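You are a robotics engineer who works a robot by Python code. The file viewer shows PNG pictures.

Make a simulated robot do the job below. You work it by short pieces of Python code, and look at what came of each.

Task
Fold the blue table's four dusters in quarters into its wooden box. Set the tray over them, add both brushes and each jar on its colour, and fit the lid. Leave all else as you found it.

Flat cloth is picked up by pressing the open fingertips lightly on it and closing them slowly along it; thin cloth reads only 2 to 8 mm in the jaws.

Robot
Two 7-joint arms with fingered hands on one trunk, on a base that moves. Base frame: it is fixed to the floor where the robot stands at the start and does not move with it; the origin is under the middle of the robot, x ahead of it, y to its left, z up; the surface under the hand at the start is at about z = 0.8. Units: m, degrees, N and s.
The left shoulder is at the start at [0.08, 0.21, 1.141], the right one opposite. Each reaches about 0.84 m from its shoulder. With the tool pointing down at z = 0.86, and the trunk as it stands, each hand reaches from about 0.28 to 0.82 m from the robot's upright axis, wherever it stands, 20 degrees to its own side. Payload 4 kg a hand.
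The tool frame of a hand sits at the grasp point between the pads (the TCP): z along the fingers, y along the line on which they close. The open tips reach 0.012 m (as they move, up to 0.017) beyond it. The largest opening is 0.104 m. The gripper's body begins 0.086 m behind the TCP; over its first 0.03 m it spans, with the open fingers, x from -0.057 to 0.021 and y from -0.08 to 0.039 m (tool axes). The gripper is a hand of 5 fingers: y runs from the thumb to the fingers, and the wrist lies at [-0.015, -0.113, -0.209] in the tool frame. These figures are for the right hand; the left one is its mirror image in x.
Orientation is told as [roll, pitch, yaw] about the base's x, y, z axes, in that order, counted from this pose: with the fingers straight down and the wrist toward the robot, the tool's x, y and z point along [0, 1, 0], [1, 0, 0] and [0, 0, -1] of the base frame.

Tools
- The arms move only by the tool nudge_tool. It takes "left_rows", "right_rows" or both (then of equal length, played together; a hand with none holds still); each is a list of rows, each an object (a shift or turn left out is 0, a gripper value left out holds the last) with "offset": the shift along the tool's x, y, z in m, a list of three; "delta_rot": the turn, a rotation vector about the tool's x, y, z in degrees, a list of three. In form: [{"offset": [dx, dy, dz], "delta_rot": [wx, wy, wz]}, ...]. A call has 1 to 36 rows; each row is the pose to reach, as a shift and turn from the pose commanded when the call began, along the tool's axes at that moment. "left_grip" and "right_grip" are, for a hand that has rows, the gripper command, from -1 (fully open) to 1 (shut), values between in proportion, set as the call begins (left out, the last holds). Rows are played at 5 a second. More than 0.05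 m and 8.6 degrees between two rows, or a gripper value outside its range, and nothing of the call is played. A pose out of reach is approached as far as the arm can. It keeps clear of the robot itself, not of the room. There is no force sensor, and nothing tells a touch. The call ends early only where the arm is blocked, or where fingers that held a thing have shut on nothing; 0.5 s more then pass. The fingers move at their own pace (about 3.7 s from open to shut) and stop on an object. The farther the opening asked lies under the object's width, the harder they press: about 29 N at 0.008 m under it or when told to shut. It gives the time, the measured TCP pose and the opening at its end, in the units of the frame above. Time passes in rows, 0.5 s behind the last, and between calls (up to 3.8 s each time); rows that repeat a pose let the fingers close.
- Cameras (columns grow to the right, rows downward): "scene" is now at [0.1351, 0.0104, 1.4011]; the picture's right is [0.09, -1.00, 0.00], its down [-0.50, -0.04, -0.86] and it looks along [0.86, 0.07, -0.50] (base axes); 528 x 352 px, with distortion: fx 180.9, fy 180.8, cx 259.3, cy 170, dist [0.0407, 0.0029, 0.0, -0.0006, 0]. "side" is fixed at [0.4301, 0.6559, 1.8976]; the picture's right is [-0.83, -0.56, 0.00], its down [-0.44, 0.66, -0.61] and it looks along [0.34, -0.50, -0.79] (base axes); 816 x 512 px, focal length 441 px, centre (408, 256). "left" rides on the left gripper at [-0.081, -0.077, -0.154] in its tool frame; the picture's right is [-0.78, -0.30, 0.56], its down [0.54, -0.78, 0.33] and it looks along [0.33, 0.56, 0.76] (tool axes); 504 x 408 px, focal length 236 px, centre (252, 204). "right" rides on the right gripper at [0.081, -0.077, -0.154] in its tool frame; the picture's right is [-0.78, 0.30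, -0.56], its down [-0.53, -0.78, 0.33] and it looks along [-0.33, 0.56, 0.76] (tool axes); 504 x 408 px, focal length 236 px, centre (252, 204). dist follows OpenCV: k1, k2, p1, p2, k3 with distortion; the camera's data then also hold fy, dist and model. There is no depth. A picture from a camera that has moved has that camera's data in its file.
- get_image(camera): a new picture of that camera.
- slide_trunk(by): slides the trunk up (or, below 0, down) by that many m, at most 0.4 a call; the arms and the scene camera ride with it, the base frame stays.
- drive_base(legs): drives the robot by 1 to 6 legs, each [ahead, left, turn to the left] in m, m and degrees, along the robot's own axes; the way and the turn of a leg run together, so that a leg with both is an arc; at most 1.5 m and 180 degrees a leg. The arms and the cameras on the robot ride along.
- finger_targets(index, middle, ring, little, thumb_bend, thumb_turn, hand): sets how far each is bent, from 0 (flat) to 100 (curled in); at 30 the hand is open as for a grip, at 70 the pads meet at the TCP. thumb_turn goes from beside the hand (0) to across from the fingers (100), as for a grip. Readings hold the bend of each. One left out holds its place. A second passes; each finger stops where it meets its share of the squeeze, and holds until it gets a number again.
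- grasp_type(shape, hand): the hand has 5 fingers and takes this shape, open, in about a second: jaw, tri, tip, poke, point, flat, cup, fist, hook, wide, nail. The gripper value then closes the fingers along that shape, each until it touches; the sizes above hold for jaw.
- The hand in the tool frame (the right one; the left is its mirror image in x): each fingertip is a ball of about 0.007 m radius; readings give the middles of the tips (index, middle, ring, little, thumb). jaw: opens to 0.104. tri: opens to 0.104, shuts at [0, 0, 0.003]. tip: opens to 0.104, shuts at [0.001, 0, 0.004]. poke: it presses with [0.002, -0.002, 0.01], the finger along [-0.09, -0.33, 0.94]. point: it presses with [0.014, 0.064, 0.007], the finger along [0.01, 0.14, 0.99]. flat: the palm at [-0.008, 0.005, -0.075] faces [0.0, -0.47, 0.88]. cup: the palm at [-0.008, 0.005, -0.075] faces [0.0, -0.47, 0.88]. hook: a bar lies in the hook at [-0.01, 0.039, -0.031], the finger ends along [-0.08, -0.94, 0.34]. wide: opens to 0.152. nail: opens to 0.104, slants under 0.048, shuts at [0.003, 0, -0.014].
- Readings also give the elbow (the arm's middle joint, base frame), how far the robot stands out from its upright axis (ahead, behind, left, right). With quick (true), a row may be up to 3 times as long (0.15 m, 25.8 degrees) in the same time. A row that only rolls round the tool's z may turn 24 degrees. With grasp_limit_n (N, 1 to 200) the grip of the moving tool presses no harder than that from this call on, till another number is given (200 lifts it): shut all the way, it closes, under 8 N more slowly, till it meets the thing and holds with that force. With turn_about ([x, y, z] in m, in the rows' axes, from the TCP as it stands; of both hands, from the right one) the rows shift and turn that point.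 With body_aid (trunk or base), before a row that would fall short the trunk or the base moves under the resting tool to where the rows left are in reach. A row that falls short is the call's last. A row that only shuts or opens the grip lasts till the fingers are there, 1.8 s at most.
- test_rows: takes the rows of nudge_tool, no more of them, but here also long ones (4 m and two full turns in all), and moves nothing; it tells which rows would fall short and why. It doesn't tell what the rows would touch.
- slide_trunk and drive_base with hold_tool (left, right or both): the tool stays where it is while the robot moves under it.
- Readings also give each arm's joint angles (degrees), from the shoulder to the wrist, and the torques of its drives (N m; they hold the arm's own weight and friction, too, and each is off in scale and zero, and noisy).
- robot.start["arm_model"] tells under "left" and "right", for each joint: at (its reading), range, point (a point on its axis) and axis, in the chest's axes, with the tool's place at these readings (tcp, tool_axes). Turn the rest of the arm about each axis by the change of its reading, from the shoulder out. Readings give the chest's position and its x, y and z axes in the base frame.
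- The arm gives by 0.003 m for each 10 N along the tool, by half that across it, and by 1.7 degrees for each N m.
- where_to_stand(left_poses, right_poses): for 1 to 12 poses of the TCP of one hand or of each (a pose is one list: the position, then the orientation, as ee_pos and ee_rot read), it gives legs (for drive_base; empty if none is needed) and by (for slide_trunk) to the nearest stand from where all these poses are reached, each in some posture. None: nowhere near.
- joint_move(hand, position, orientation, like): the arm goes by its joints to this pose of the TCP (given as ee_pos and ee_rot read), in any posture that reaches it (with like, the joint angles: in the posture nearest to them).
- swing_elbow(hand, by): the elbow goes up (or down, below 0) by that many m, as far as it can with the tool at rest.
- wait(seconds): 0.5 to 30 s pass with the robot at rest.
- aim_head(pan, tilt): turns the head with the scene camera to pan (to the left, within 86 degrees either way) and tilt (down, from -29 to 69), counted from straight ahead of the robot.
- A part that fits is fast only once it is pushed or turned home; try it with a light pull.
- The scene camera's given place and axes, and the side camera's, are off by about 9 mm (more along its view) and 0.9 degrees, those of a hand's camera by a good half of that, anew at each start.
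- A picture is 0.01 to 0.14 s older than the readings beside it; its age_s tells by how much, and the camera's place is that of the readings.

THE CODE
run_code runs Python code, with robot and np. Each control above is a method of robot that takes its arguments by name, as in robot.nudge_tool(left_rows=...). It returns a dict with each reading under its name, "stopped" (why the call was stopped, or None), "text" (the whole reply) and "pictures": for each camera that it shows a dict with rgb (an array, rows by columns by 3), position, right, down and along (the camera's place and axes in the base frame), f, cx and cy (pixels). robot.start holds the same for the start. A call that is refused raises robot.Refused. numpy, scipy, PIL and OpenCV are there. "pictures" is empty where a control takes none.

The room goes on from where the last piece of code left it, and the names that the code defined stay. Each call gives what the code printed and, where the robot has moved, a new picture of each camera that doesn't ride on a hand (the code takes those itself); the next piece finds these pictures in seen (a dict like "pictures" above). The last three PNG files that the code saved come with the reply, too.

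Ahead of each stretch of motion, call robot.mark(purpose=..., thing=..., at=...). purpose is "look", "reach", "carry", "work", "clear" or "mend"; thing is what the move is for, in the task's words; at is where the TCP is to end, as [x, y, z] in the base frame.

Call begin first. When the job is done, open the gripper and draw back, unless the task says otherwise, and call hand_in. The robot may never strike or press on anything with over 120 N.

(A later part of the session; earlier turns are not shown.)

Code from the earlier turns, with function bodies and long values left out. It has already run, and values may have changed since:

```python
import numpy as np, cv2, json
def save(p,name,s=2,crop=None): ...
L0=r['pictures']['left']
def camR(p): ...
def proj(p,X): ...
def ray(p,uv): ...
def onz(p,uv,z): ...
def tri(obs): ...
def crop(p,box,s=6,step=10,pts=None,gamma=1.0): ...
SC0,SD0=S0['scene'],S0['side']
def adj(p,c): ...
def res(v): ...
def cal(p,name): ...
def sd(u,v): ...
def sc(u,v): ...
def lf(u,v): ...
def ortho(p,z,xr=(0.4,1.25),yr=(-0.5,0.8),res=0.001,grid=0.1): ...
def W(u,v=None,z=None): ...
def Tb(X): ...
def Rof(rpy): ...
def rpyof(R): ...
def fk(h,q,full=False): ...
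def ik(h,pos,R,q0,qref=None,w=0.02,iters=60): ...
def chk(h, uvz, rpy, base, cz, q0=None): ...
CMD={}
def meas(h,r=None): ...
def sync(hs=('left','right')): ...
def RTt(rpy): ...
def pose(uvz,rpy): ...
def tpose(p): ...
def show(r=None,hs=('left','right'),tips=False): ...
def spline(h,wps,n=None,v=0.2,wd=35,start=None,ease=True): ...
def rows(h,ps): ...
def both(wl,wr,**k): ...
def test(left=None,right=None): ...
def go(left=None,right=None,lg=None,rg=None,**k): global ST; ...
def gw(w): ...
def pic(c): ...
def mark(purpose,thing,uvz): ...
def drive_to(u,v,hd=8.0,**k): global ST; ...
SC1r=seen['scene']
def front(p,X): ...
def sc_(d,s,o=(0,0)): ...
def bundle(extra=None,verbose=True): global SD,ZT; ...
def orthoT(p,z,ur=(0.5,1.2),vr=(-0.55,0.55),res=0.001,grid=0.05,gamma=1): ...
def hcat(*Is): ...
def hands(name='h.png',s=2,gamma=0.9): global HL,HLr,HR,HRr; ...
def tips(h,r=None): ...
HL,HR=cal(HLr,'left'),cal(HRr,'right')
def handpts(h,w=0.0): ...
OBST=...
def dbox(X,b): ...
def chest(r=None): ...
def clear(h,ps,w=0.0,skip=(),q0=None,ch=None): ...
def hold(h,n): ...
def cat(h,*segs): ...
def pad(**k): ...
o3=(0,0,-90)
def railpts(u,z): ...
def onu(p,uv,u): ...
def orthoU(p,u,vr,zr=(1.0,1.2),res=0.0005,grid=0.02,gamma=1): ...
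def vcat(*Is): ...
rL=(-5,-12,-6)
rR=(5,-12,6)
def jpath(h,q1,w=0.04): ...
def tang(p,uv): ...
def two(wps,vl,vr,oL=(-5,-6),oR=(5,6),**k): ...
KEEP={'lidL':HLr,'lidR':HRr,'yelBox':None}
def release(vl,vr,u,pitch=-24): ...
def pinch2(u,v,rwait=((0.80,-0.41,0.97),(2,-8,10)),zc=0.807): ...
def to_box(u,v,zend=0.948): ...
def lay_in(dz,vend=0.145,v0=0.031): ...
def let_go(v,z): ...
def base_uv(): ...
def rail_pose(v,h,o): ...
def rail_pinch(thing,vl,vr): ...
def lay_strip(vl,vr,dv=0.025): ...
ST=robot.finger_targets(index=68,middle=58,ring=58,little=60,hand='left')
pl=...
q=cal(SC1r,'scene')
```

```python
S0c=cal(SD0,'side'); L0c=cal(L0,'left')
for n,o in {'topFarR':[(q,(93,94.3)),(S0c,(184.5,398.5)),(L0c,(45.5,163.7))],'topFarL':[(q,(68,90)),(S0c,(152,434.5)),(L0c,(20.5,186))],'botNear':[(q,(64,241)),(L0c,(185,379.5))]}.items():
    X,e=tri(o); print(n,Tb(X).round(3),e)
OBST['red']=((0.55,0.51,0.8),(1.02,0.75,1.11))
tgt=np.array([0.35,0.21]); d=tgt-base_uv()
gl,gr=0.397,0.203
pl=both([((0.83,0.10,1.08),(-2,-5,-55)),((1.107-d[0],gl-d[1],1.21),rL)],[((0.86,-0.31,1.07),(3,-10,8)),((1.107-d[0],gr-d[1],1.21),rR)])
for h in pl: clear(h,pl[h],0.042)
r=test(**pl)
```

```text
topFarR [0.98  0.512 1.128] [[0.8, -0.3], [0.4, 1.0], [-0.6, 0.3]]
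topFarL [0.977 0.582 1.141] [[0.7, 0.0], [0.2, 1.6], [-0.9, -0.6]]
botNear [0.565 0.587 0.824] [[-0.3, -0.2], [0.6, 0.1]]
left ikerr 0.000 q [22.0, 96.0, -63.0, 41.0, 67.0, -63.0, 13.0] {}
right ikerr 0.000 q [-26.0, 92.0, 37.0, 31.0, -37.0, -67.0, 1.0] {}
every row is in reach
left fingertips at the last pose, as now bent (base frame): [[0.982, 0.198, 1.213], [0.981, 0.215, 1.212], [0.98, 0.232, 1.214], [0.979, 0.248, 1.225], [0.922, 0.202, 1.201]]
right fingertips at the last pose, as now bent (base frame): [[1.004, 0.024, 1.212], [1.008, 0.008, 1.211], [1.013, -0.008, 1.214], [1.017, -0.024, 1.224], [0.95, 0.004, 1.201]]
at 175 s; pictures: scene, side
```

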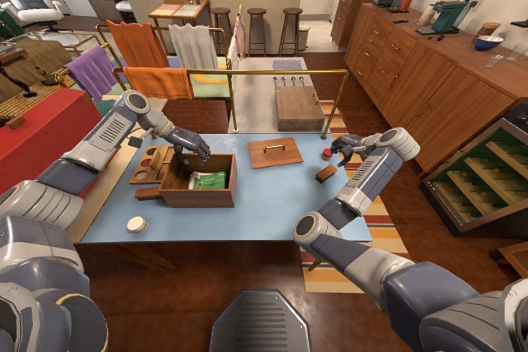

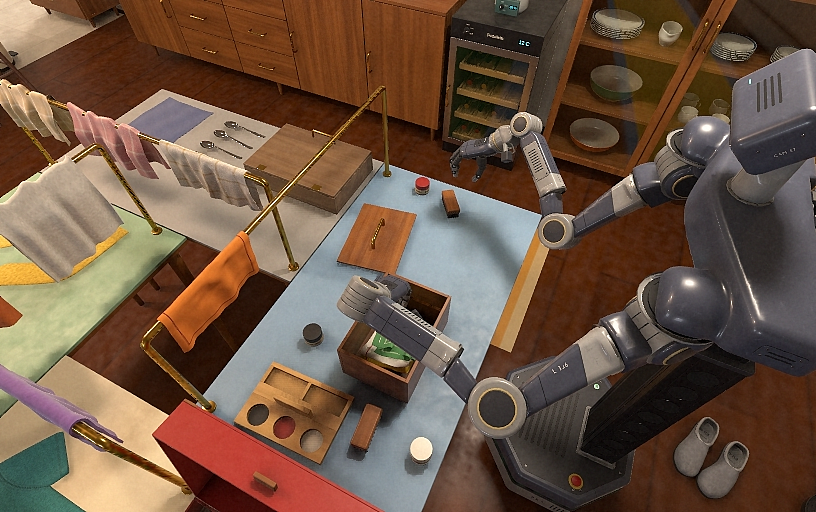

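```python
OBST['red']=((0.55,0.508,0.8),(0.99,0.75,1.16))
tgt=np.array([0.35,0.20]); d=tgt-base_uv()
pl=both([((0.83,0.10,1.08),(-2,-5,-55)),((1.107-d[0],gl-d[1],1.21),rL)],[((0.86,-0.31,1.07),(3,-10,8)),((1.107-d[0],gr-d[1],1.21),rR)])
mark('reach','orange duster',(1.107,gl,1.21))
go(**pl,lg=gw(0.042),rg=gw(0.042)); show()
if not ST['stopped'] and ST['left_elbow'][2]>1.28:
    drive_to(*tgt); show(); hands()
```

```text
t 179.5 stopped None base [ 0.213 -0.119] 8.6 chest z 1.2518
  left [0.9704 0.0791 1.2098] [ -4.9 -12.1  -6.3] dev mm [ 0.3  0.6 -0.2] w 0.043 q [24.8, 98.7, -71.4, 42.8, 76.5, -59.8, 13.3] elb [0.55 0.23 1.29]
  right [ 0.9708 -0.1151  1.2101] [  4.8 -11.7   6.3] dev mm [0.7 0.4 0.1] w 0.0423 q [-25.7, 91.2, 32.4, 31.3, -34.1, -68.1, 2.8] elb [ 0.56 -0.19  1.24]
t 182.2 stopped None base [0.352 0.199] 7.6 chest z 1.2517
  left [1.1122 0.3908 1.2088] [ -5.  -12.   -6.8] dev mm [0. 0. 0.] w 0.043 q [24.6, 98.7, -71.3, 42.4, 76.5, -59.7, 13.0] elb [0.69 0.55 1.29]
  right [1.11   0.1964 1.2094] [  4.7 -11.7   5.8] dev mm [0. 0. 0.] w 0.0423 q [-25.7, 91.2, 32.4, 31.2, -34.1, -68.0, 2.9] elb [0.7  0.13 1.24]
at 182 s; pictures: scene, side
```

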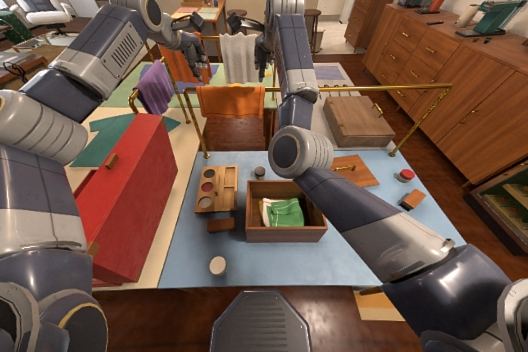

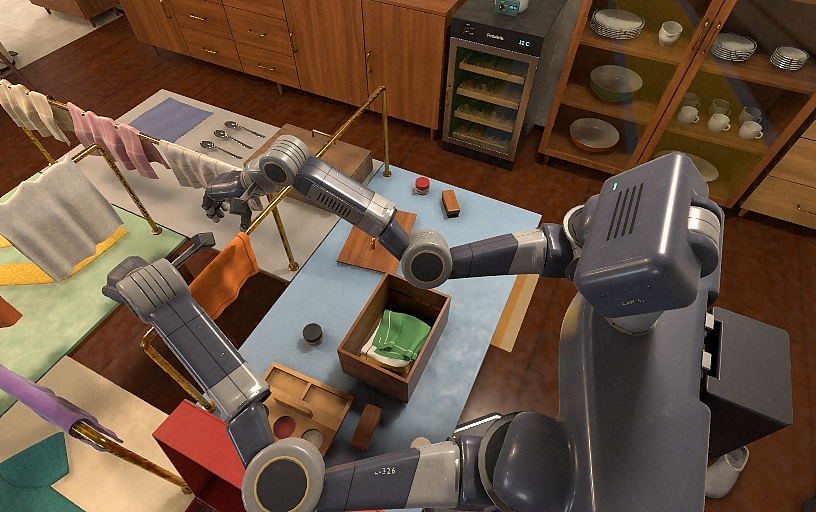

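View /workdir/runs/start0/h.png

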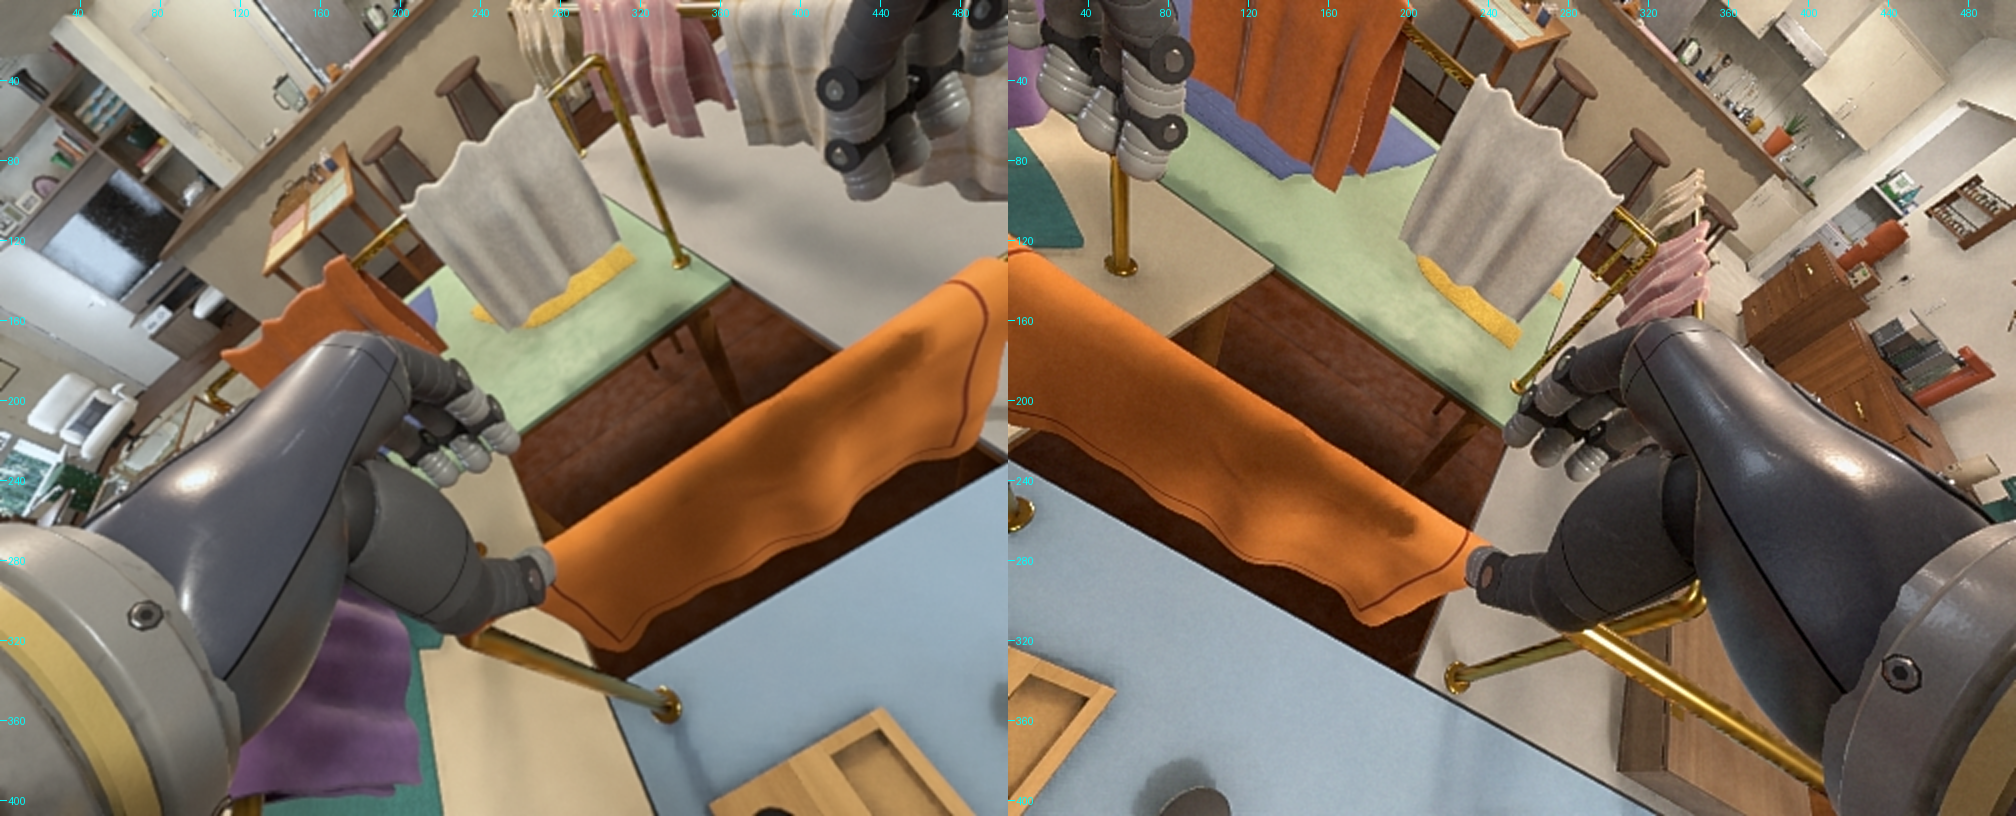

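```python
KEEP['or_L']=HLr; KEEP['or_R']=HRr; KEEP['or_S']=robot.get_image(camera='scene')['pictures']['scene']
L=[tang(HL,(a/2,b/2)) for a,b in[(570,526),(750,409),(930,293)]]+[tang(HR,((a-1008)/2,b/2)) for a,b in[(1100,296),(1250,392),(1440,516)]]
ds=[c_-n@[1.107,1.151] for n,c_ in L]; print(np.round(ds,4), onu(HL,(494,160),1.1), onu(HL,(503,165),1.1), onu(HR,(215,290),1.1))
SCn=cal(KEEP['or_S'],'scene')
crop(SCn,(70,100,190,290),6,10).save('a.png')
X,e=tri([(SCn,(114,154)),(S0c,(254.5,472.5))]); print('handle',Tb(X).round(3),e)
X,e=tri([(SCn,(161.5,116)),(S0c,(184.5,398.5))]); print('corner',Tb(X).round(3),e)
c,Rc_=chest(); p,R,pts,axs=fk('left',ST['left_joint angles'],True); print(Tb(pts@Rc_.T+c).round(3),Tb(Rc_@axs[3]).round(2))
pl=spline('left',[rail_pose(gl,-0.002,rL)],n=6); clear('left',pl,0.04)
```

```text
[0.0116 0.0112 0.0105 0.0108 0.0108 0.0099] [1.1        0.19137301 1.14162188] [1.1        0.18142005 1.12563131] [1.1        0.18904889 1.13120087]
handle [0.788 0.556 1.153] [[0.7, -0.9], [0.8, 1.6]]
corner [0.977 0.513 1.131] [[0.5, -0.6], [0.4, 1.4]]
[[0.433 0.407 1.322]
 [0.433 0.407 1.252]
 [0.514 0.444 1.265]
 [0.697 0.547 1.29 ]
 [0.776 0.501 1.324]
 [0.959 0.44  1.39 ]
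 [1.011 0.43  1.344]] [ 0.26 -0.23 -0.94]
left ikerr 0.000 q [27.0, 89.0, -67.0, 48.0, 66.0, -58.0, 15.0] {'rail': (0.004, 3, [-0.0, -0.027, 0.002]), 'postL': (0.023, 5, [0.043, 0.027, -0.014]), 'red_arm': (0.023, 5)}
at 182 s; pictures: a.png
```

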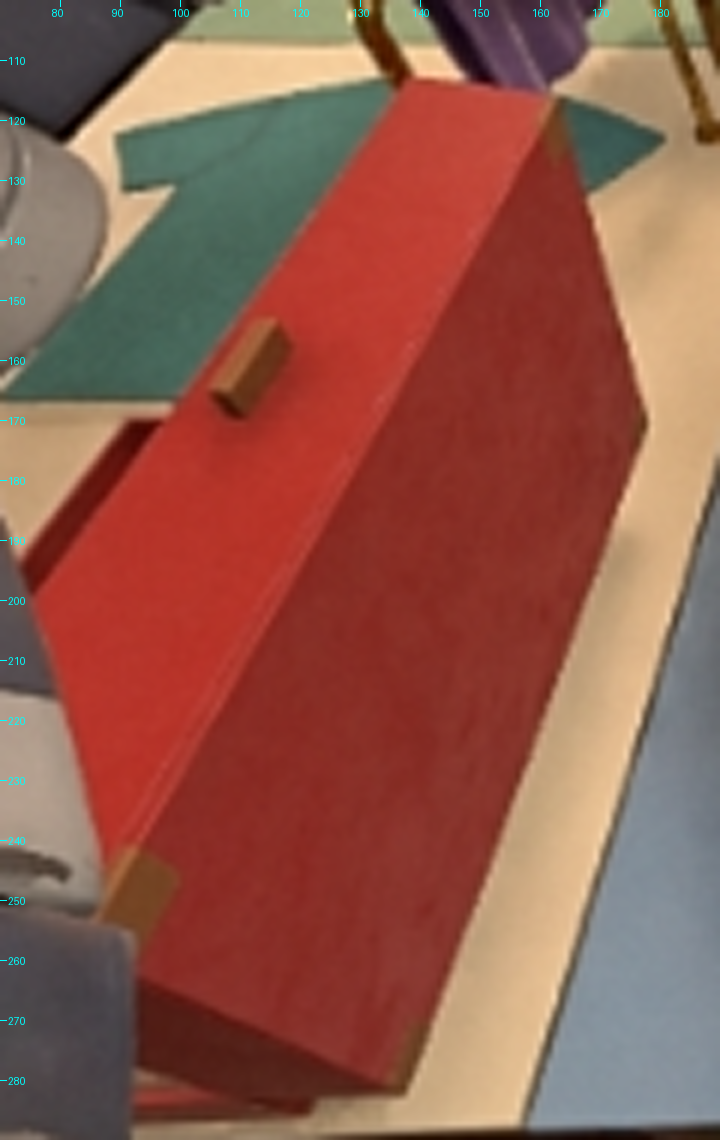

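```python
def rail_pose(v,h,o): 
    zt=Rof(o)[:,2]; return (tuple(np.array([1.1085,v,1.15])-zt*(0.003+h)),o)
rail_pinch('orange duster',gl,gr+0.001)
```

```text
t 183.9 stopped None base [0.353 0.199] 7.5 chest z 1.2518
  left [1.1079 0.396  1.1512] [ -4.9 -12.1  -6.3] dev mm [-0.4 -1.1  0.2] w 0.043 q [28.1, 91.9, -72.8, 49.0, 71.8, -55.2, 16.7] elb [0.69 0.56 1.26]
  right [1.1072 0.2027 1.1518] [  5.  -12.1   6.1] dev mm [-1.1 -1.2  0.8] w 0.0423 q [-28.1, 82.5, 32.9, 37.8, -31.9, -64.7, 1.5] elb [0.69 0.13 1.2 ]
t 190.5 stopped None base [0.352 0.199] 7.5 chest z 1.2502
  left [1.1036 0.398  1.1703] [ -4.9 -12.2  -5.9] dev mm [-0.9 -1.2  0.8] w 0.0014 q [28.7, 94.6, -73.5, 49.4, 73.8, -56.6, 17.4] elb [0.69 0.57 1.27]
    bend [70.0, 71.0, 71.0, 72.0, 68.0, 100.0] tips [[-0.006, 0.0073, 0.0041], [0.0113, 0.005, 0.0042], [0.0276, 0.004, -0.0006], [0.0424, 0.0015, -0.0119], [-0.0015, -0.0076, 0.0022]] tq [1.39, 17.26, 4.16, 1.75, -0.13, 1.07, 0.03]
  right [1.1033 0.2006 1.1696] [  5.  -12.    6.1] dev mm [-1.3 -1.2  0.1] w 0.0038 q [-28.0, 84.3, 32.4, 38.2, -32.1, -67.0, 1.4] elb [0.69 0.13 1.2 ]
    bend [70.0, 70.0, 71.0, 71.0, 69.0, 100.0] tips [[0.0055, 0.0084, 0.0032], [-0.0109, 0.0083, 0.0028], [-0.0269, 0.0049, -0.0003], [-0.042, 0.0041, -0.0121], [-0.0001, -0.0056, 0.0023]] tq [0.22, 17.59, -2.67, 4.39, -0.05, 1.01, -0.06]
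at 191 s; pictures: scene, side
```

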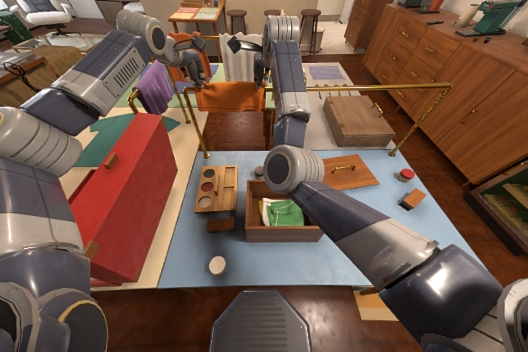

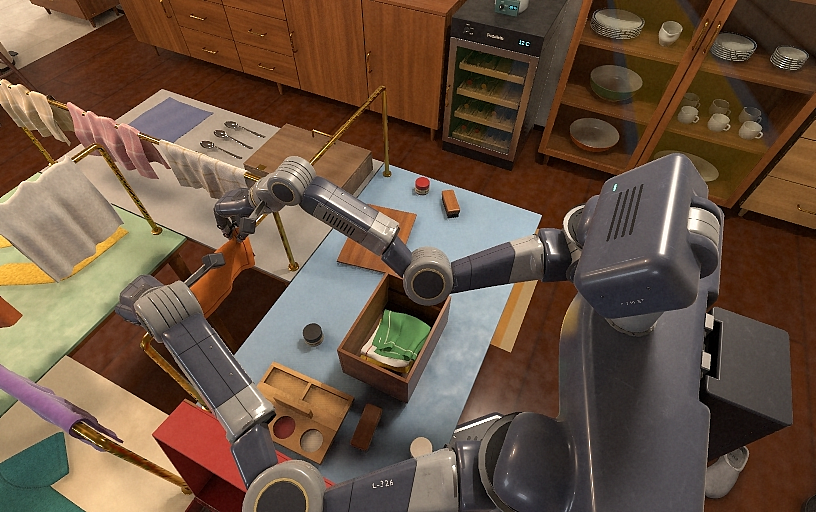

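View /workdir/runs/start0/h.png

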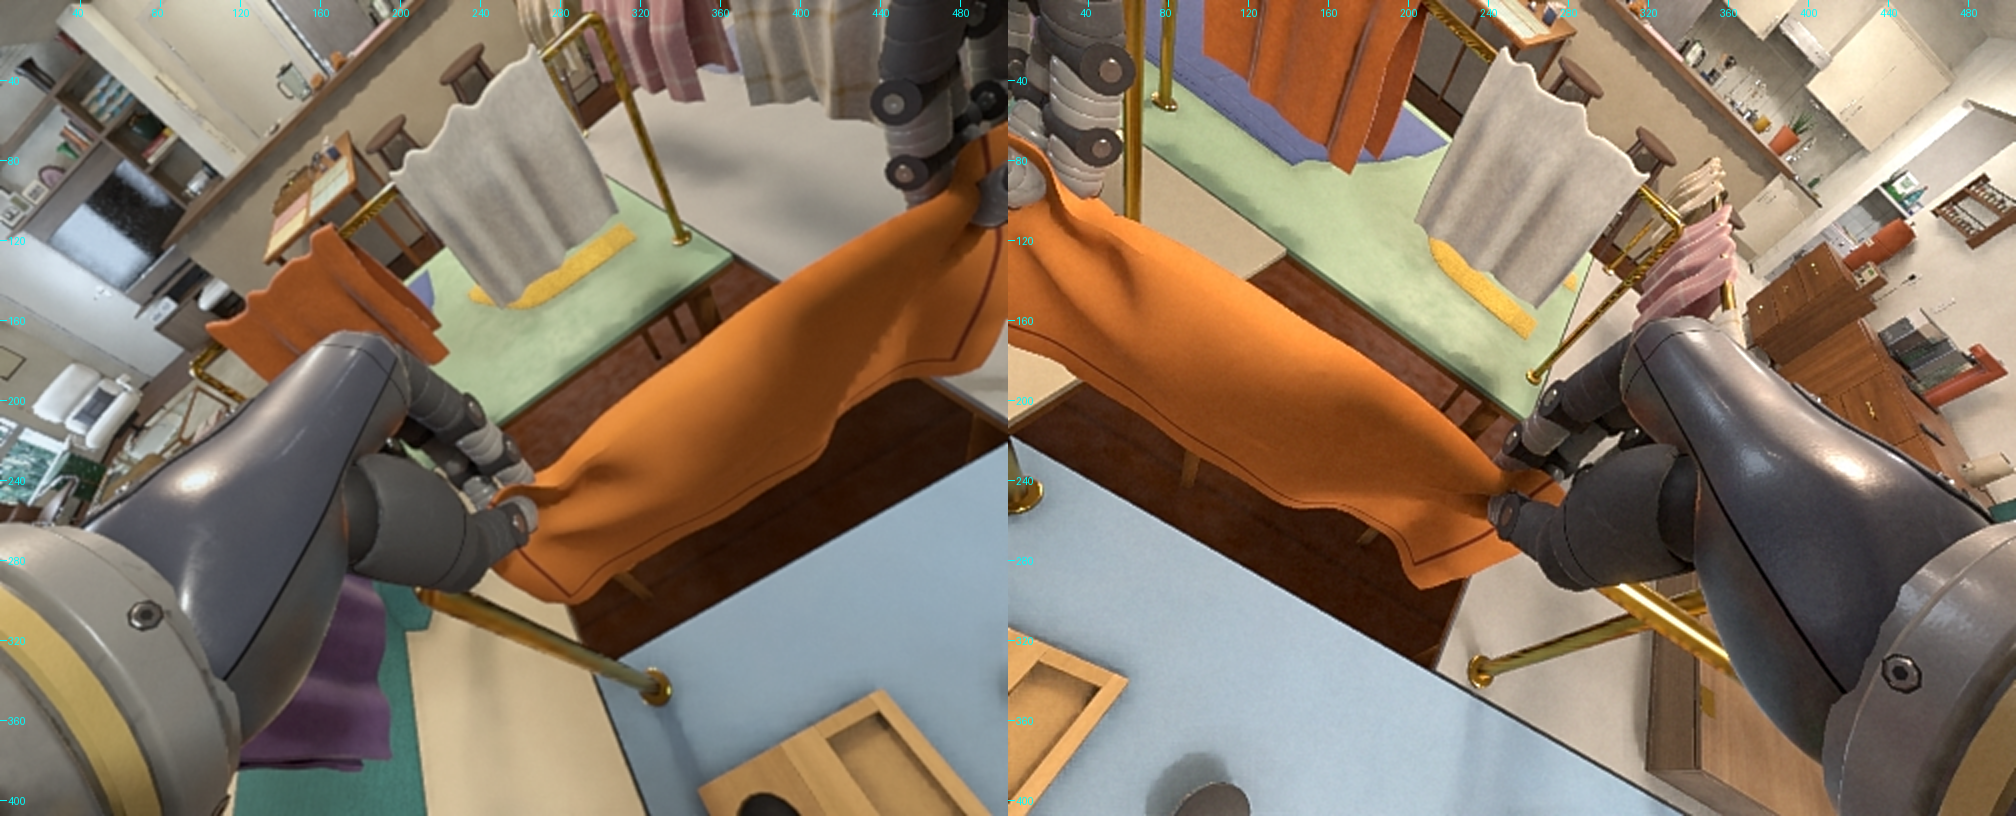

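```python
vl,vr=tpose(CMD['left'])[0][1],tpose(CMD['right'])[0][1]; sep=vl-vr; print(vl,vr,sep)
pl=two([(1.097,1.21,-13),(1.072,1.26,-14),(1.035,1.285,-14,-0.015)],vl,vr,v=0.11)
clear('left',pl['left'])
r=test(**pl)
if 'every row is in reach' in r['text']:
    mark('carry','orange duster',(1.035,vl-0.015,1.285))
    go(**pl); show(); hands()
```

```text
0.3991665656912245 0.20183343430877543 0.19733313138244907
left ikerr 0.000 q [32.0, 100.0, -56.0, 62.0, 67.0, -75.0, 23.0] {'rail': (0.007, 0, [-0.0, -0.007, 0.002]), 'postL': (0.031, 0, [0.043, 0.007, -0.014])}
every row is in reach
left fingertips at the last pose, as now bent (base frame): [[0.978, 0.516, 1.284], [0.976, 0.533, 1.282], [0.973, 0.55, 1.284], [0.969, 0.566, 1.294], [0.964, 0.521, 1.282]]
right fingertips at the last pose, as now bent (base frame): [[1.005, 0.336, 1.284], [1.009, 0.319, 1.283], [1.01, 0.303, 1.284], [1.011, 0.287, 1.294], [0.993, 0.326, 1.282]]
t 193.9 stopped None base [0.353 0.199] 7.5 chest z 1.2519
  left [1.0339 0.3826 1.2856] [ -5.  -14.1  -5.8] dev mm [-1.1 -1.5  0.6] w 0.001 q [35.5, 105.0, -65.9, 63.5, 75.7, -69.3, 26.3] elb [0.66 0.59 1.32]
  right [1.0334 0.1852 1.2862] [  5.1 -13.9   5.9] dev mm [-1.6 -1.7  1.2] w 0.0038 q [-33.8, 90.7, 30.9, 55.3, -35.6, -85.2, -3.8] elb [0.67 0.16 1.24]
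at 194 s; pictures: scene, side
```

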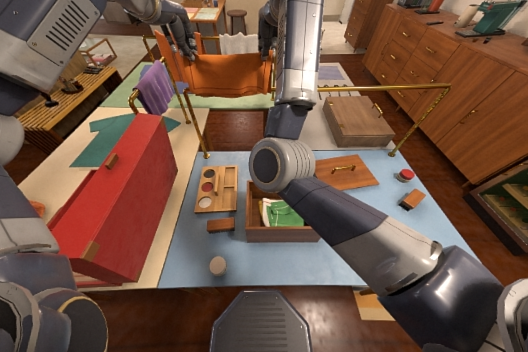

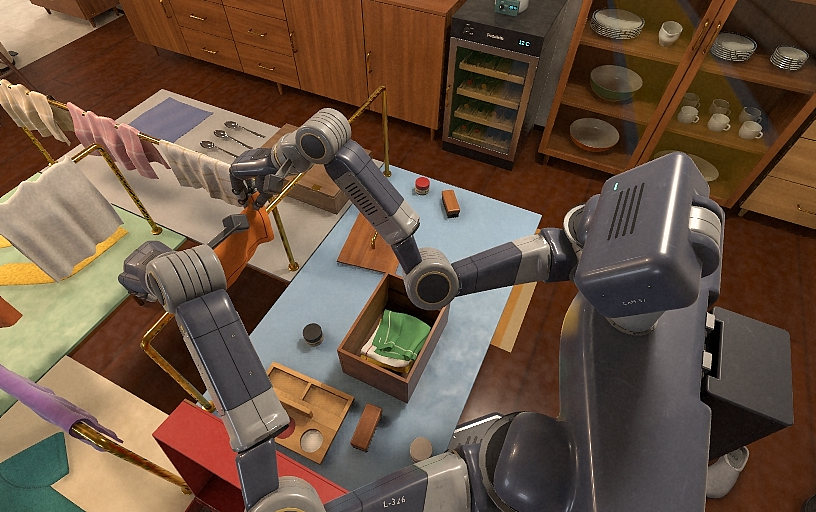

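View /workdir/runs/start0/h.png

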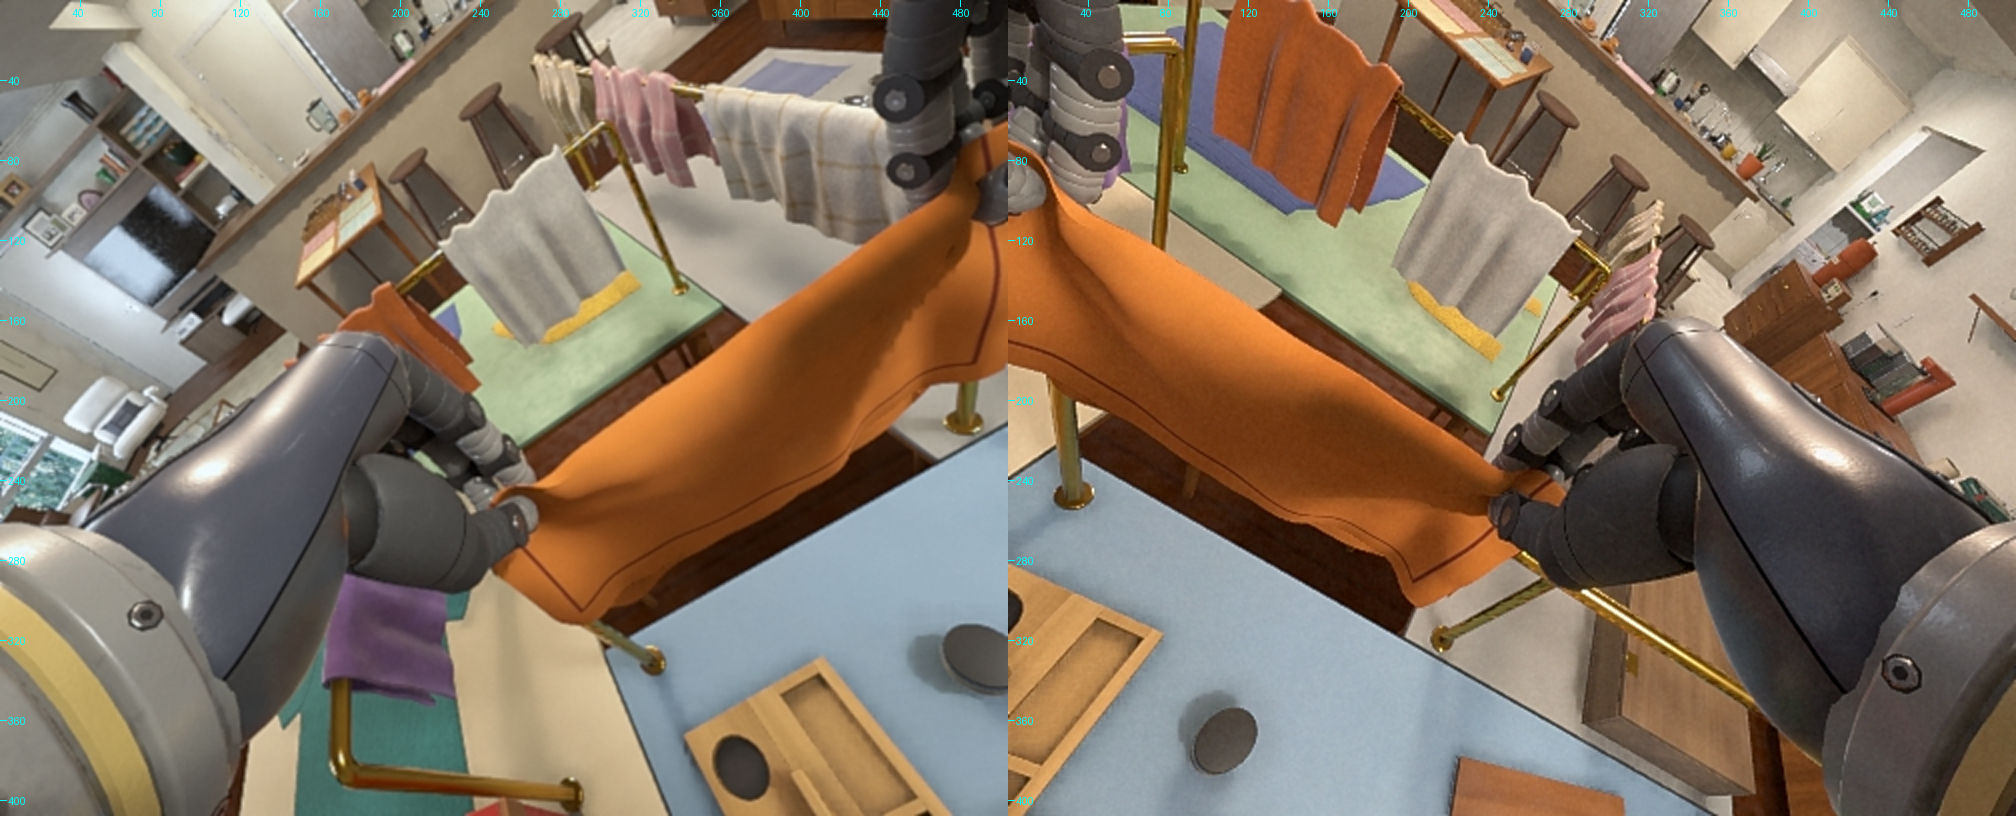

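```python
KEEP['or2_L']=HLr; KEEP['or2_R']=HRr
mark('carry','orange duster',(0.895,0.065,1.285))
drive_to(0.212,-0.118); show()
vl,vr=-0.114,-0.312
pl=two([(0.87,1.19,-12,0.07),(0.862,1.06,-11,0.008),(0.865,0.953,-10),(0.832,0.914,-13),(0.785,0.873,-18),(0.745,0.837,-22),(0.72,0.823,-24)],vl,vr,oL=(-4,-7),oR=(4,8),v=0.15)
print(len(pl['left']))
for h in pl: clear(h,pl[h])
r=test(**pl)
if 'every row is in reach' in r['text'] and not ST['stopped']:
    mark('work','orange duster',(0.72,vl,0.823))
    go(**pl); show(); hands()
```

```text
t 198.0 stopped None base [ 0.205 -0.122] 8.0 chest z 1.2537
  left [0.8914 0.0694 1.2857] [ -4.9 -14.1  -5.5] dev mm [0. 0. 0.] w 0.001 q [32.9, 99.8, -57.5, 63.8, 67.2, -74.6, 24.5] elb [0.53 0.27 1.29]
  right [ 0.8927 -0.128   1.285 ] [  5.2 -14.1   6.3] dev mm [0. 0. 0.] w 0.0038 q [-34.0, 90.0, 31.0, 56.1, -35.4, -84.9, -4.1] elb [ 0.53 -0.15  1.24]
25
left ikerr 0.000 q [43.0, 22.0, -97.0, 87.0, -33.0, -46.0, 71.0] {'boxN': (0.032, 22, [0.035, -0.03, -0.118]), 'boxR': (0.032, 22, [0.035, -0.03, -0.118]), 'table': (0.01, 24, [-0.0, -0.007, 0.002])}
right ikerr 0.000 q [-86.0, 21.0, 116.0, 94.0, 35.0, -45.0, -63.0] {'table': (0.01, 24, [0.0, -0.007, 0.002])}
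every row is in reach
left fingertips at the last pose, as now bent (base frame): [[0.737, -0.019, 0.823], [0.735, -0.002, 0.821], [0.731, 0.014, 0.822], [0.726, 0.031, 0.832], [0.723, -0.014, 0.818]]
right fingertips at the last pose, as now bent (base frame): [[0.764, -0.2, 0.823], [0.769, -0.216, 0.823], [0.77, -0.233, 0.823], [0.77, -0.249, 0.833], [0.753, -0.209, 0.82]]
t 204.5 stopped None base [ 0.205 -0.122] 8.0 chest z 1.2531
  left [ 0.7197 -0.1145  0.8232] [ -4.  -23.8  -7.1] dev mm [-0.3 -0.5  0.2] w 0.001 q [35.0, 39.2, -109.0, 87.4, -26.2, -55.0, 91.2] elb [0.44 0.22 1.02]
  right [ 0.7203 -0.3123  0.8227] [  4.2 -23.7   7.8] dev mm [ 0.3 -0.3 -0.3] w 0.0038 q [-58.1, -12.1, 55.8, 94.1, 27.4, -27.7, -15.6] elb [ 0.24 -0.38  0.96]
at 205 s; pictures: scene, side
```

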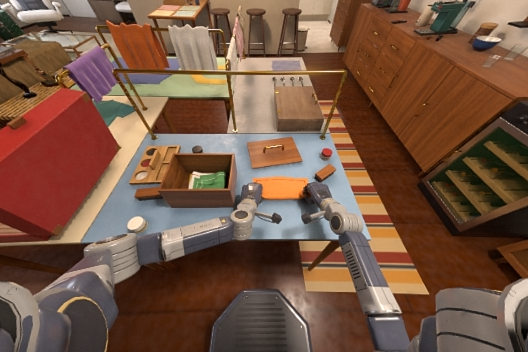

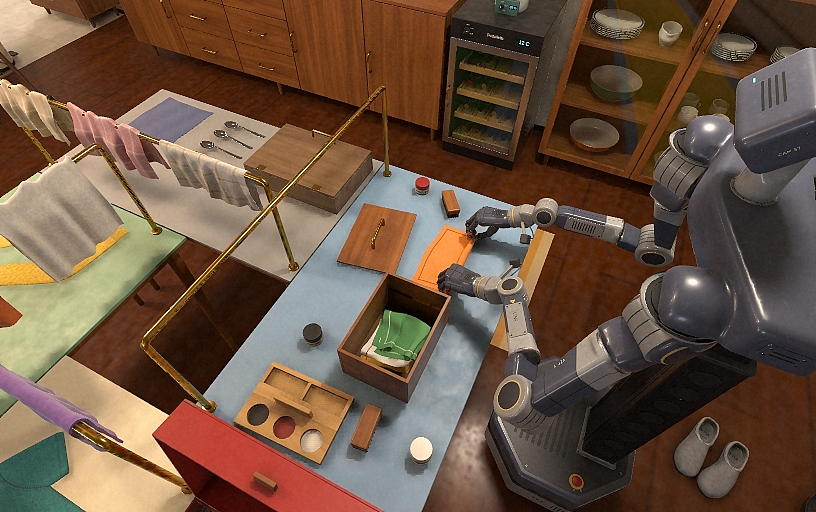

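View /workdir/runs/start0/h.png

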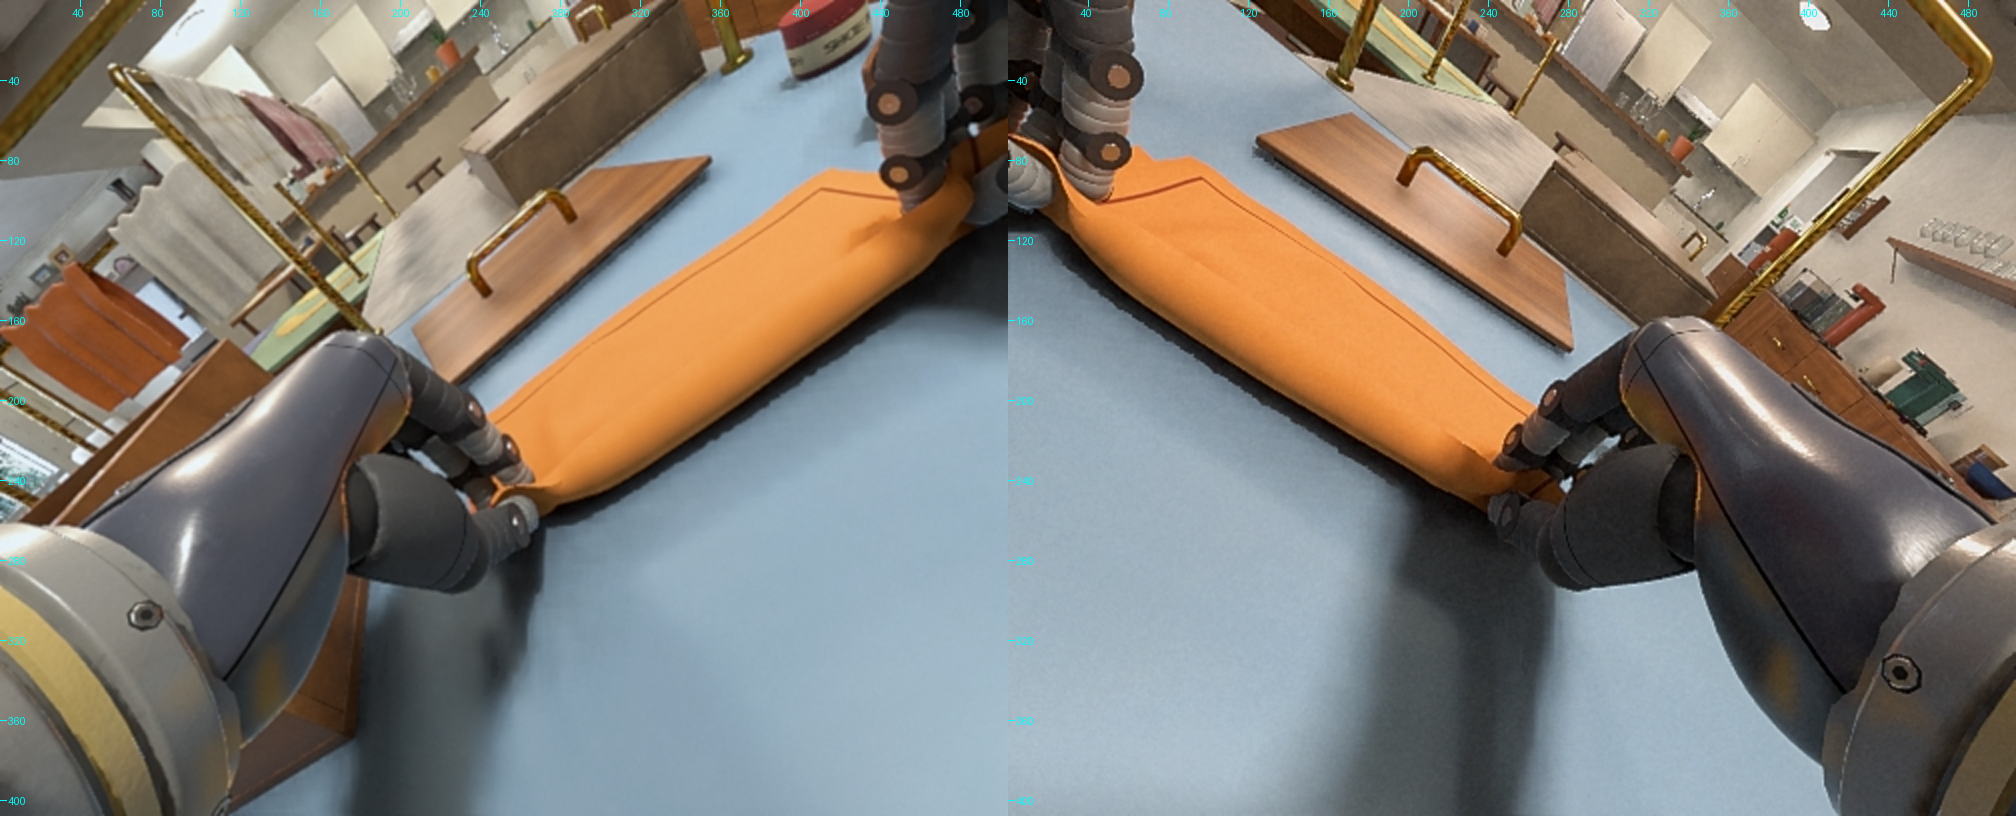

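```python
pl=release(vl,vr,0.72)
mark('clear','orange duster',(0.692,vl-0.003,0.868))
go(**pl,lg=gw(0.062),rg=gw(0.075),grasp_limit_n=200); show(tips=True); hands()
SDn=pic('side'); ur,vr_=(0.66,0.9),(-0.38,-0.05)
hcat(orthoT(HL,0.803,ur,vr_,0.0005),orthoT(HR,0.803,ur,vr_,0.0005),orthoT(SDn,0.803,ur,vr_,0.0005)).save('a.png')
hcat(crop(HL,(230,90,504,310),3,20),crop(HR,(0,80,274,300),3,20)).save('b.png')
```

```text
t 207.7 stopped None base [ 0.205 -0.122] 8.0 chest z 1.254
  left [ 0.6921 -0.1164  0.8684] [ -3.2 -19.1 -10.1] dev mm [0.1 0.6 0.4] w 0.0626 q [36.8, 43.3, -107.9, 99.5, -13.3, -62.1, 80.0] elb [0.45 0.23 1.04]
    bend [46.0, 46.0, 46.0, 46.0, 45.0, 100.0] tips [[-0.0061, 0.0372, 0.0047], [0.0109, 0.0381, 0.0034], [0.0273, 0.0394, 0.0004], [0.0432, 0.0405, -0.0116], [-0.0006, -0.0401, 0.0031]] tq [2.38, 7.99, 3.55, 5.64, -0.91, 0.49, -0.02]
  right [ 0.6932 -0.3166  0.8676] [  3.2 -19.1   8.1] dev mm [ 1.2  0.4 -0.4] w 0.0738 q [-54.9, -14.2, 53.8, 106.8, 20.6, -42.4, -7.2] elb [ 0.23 -0.39  0.97]
    bend [42.0, 41.0, 41.0, 42.0, 42.0, 99.0] tips [[0.0063, 0.0441, 0.0037], [-0.0108, 0.0441, 0.0043], [-0.0274, 0.0445, 0.0002], [-0.0418, 0.0449, -0.0135], [-0.0007, -0.0456, 0.0029]] tq [0.11, 1.32, 0.5, 6.02, -0.06, 1.05, -0.09]
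at 208 s; pictures: scene, side, a.png, b.png
```

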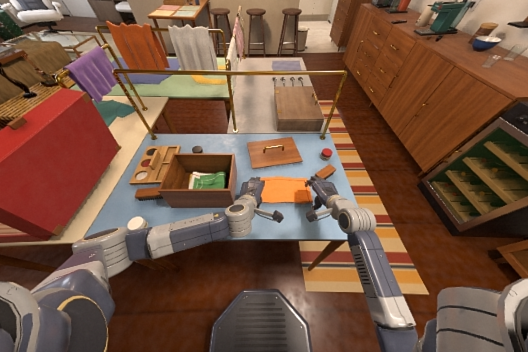

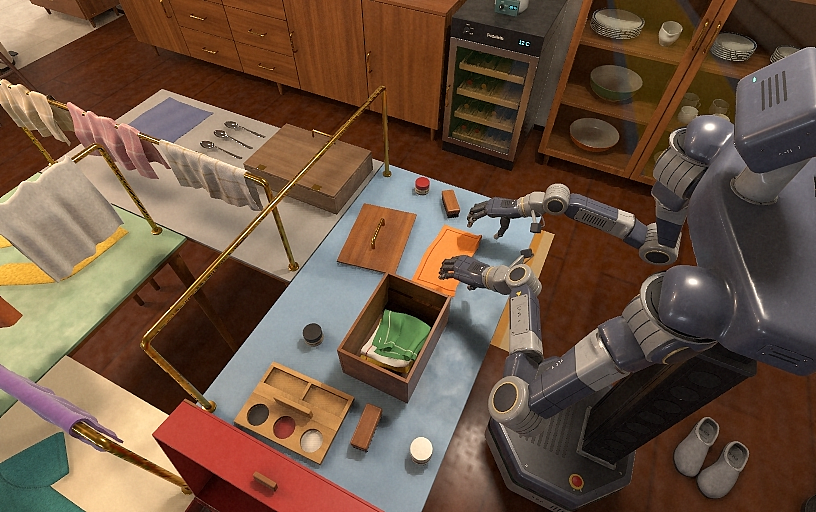

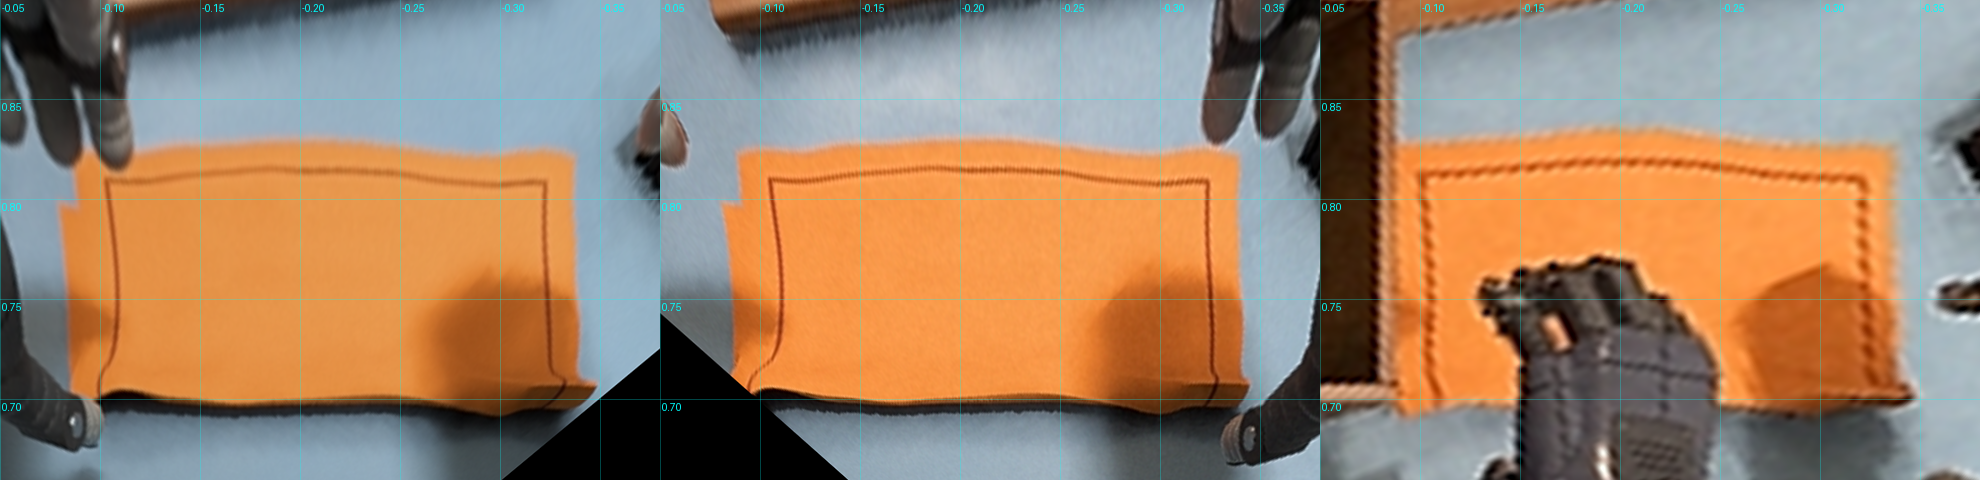

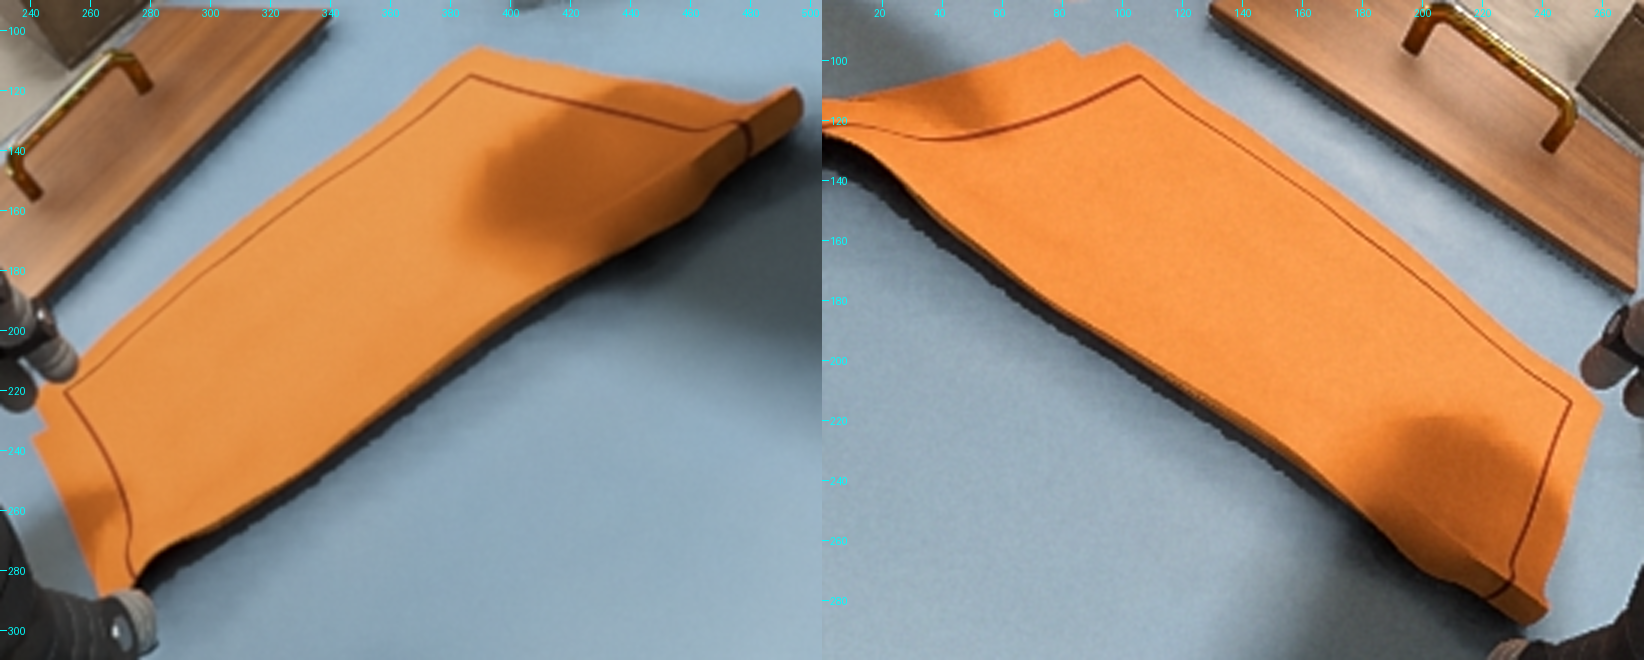

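```python
pu,pv=0.753,-0.2115
pl=pinch2(pu,pv,zc=0.8083)
r=test(**pl)
if 'every row is in reach' in r['text']:
    mark('reach','orange duster',(pu,pv,0.808))
    go(**pl); show(tips=True); print(Tb(tips('left')).round(4))
```

```text
left ikerr 0.000 q [-7.0, 60.0, -67.0, 26.0, 97.0, -59.0, -74.0] {'table': (-0.003, 17, [-0.0, -0.037, 0.002])}
right ikerr 0.000 q [-17.0, 45.0, 54.0, 87.0, -2.0, -85.0, -48.0] {}
every row is in reach
left fingertips at the last pose, as now bent (base frame): [[0.774, -0.143, 0.806], [0.791, -0.141, 0.805], [0.808, -0.139, 0.808], [0.824, -0.139, 0.819], [0.769, -0.065, 0.804]]
right fingertips at the last pose, as now bent (base frame): [[0.89, -0.275, 0.972], [0.895, -0.291, 0.972], [0.901, -0.307, 0.975], [0.904, -0.321, 0.988], [0.807, -0.308, 0.96]]
t 212.7 stopped None base [ 0.206 -0.122] 8.0 chest z 1.2534
  left [ 0.7539 -0.2118  0.8127] [ -2.8  -1.1 -90.1] dev mm [ 0.9 -0.3  4.4] w 0.0637 q [-5.1, 66.3, -94.8, 28.6, 123.4, -52.2, -74.8] elb [0.57 0.09 1.13]
    bend [46.0, 46.0, 46.0, 46.0, 45.0, 100.0] tips [[-0.0061, 0.0372, 0.0047], [0.0109, 0.0381, 0.0034], [0.0273, 0.0394, 0.0004], [0.0432, 0.0405, -0.0116], [-0.0006, -0.0401, 0.0031]] tq [1.01, 12.69, 0.48, 0.68, -0.02, 0.27, 0.03]
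  right [ 0.8007 -0.4093  0.9703] [ 1.8 -8.  10.1] dev mm [0.7 0.7 0.3] w 0.0738 q [-17.3, 45.1, 55.1, 88.1, -2.2, -85.0, -48.8] elb [ 0.48 -0.25  1.03]
    bend [42.0, 41.0, 41.0, 42.0, 42.0, 99.0] tips [[0.0063, 0.0441, 0.0037], [-0.0108, 0.0441, 0.0043], [-0.0274, 0.0445, 0.0002], [-0.0418, 0.0449, -0.0135], [-0.0007, -0.0456, 0.0029]] tq [0.03, 11.77, -3.66, 3.95, 0.65, 0.61, -0.06]
[[ 0.7475 -0.249   0.809 ]
 [ 0.7645 -0.25    0.8095]
 [ 0.781  -0.2513  0.8117]
 [ 0.7975 -0.2522  0.823 ]
 [ 0.7532 -0.1717  0.8089]]
at 213 s; pictures: scene, side
```

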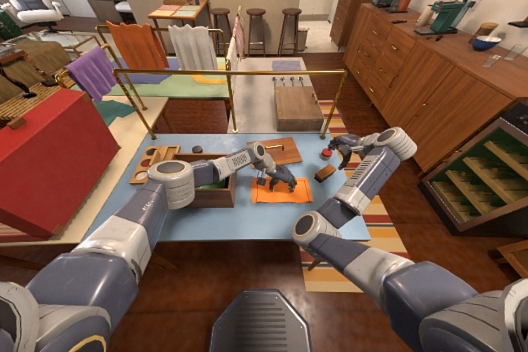

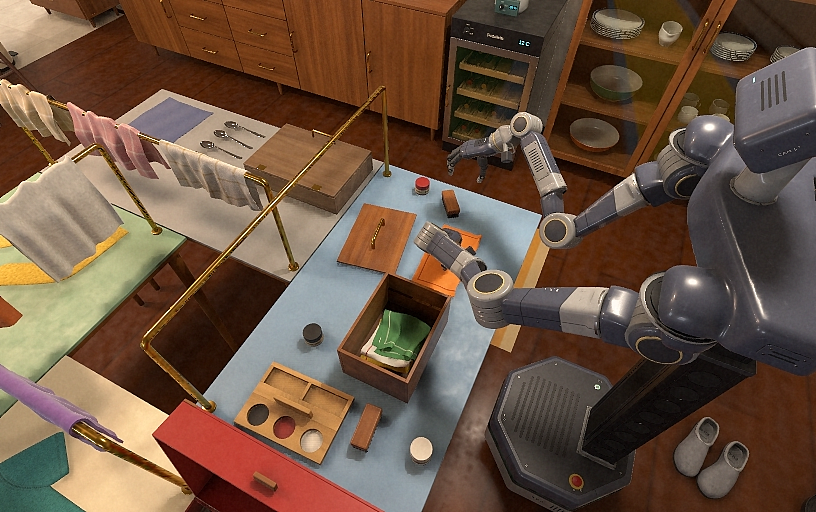

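```python
mark('work','orange duster',(pu,pv,0.8087))
go(left=spline('left',[((pu,pv,0.8087),(-3.7,-1.5,-90))],n=11),lg=1); show(hs=('left',),tips=True); hands()
```

```text
t 218.6 stopped None base [ 0.206 -0.122] 8.0 chest z 1.2533
  left [ 0.7544 -0.2116  0.8117] [ -3.8  -1.2 -90. ] dev mm [ 1.4 -0.1  3. ] w 0.0 q [-6.0, 66.1, -93.9, 26.6, 124.0, -53.6, -75.6] elb [0.56 0.08 1.13]
    bend [72.0, 73.0, 72.0, 72.0, 62.0, 100.0] tips [[-0.0056, -0.003, 0.0023], [0.011, -0.0039, 0.002], [0.0274, 0.0001, -0.0002], [0.0409, 0.0018, -0.0118], [-0.0001, -0.0177, 0.0019]] tq [1.8, 13.06, 1.88, 1.98, 0.14, 0.27, -0.1]
at 219 s; pictures: scene, side
```

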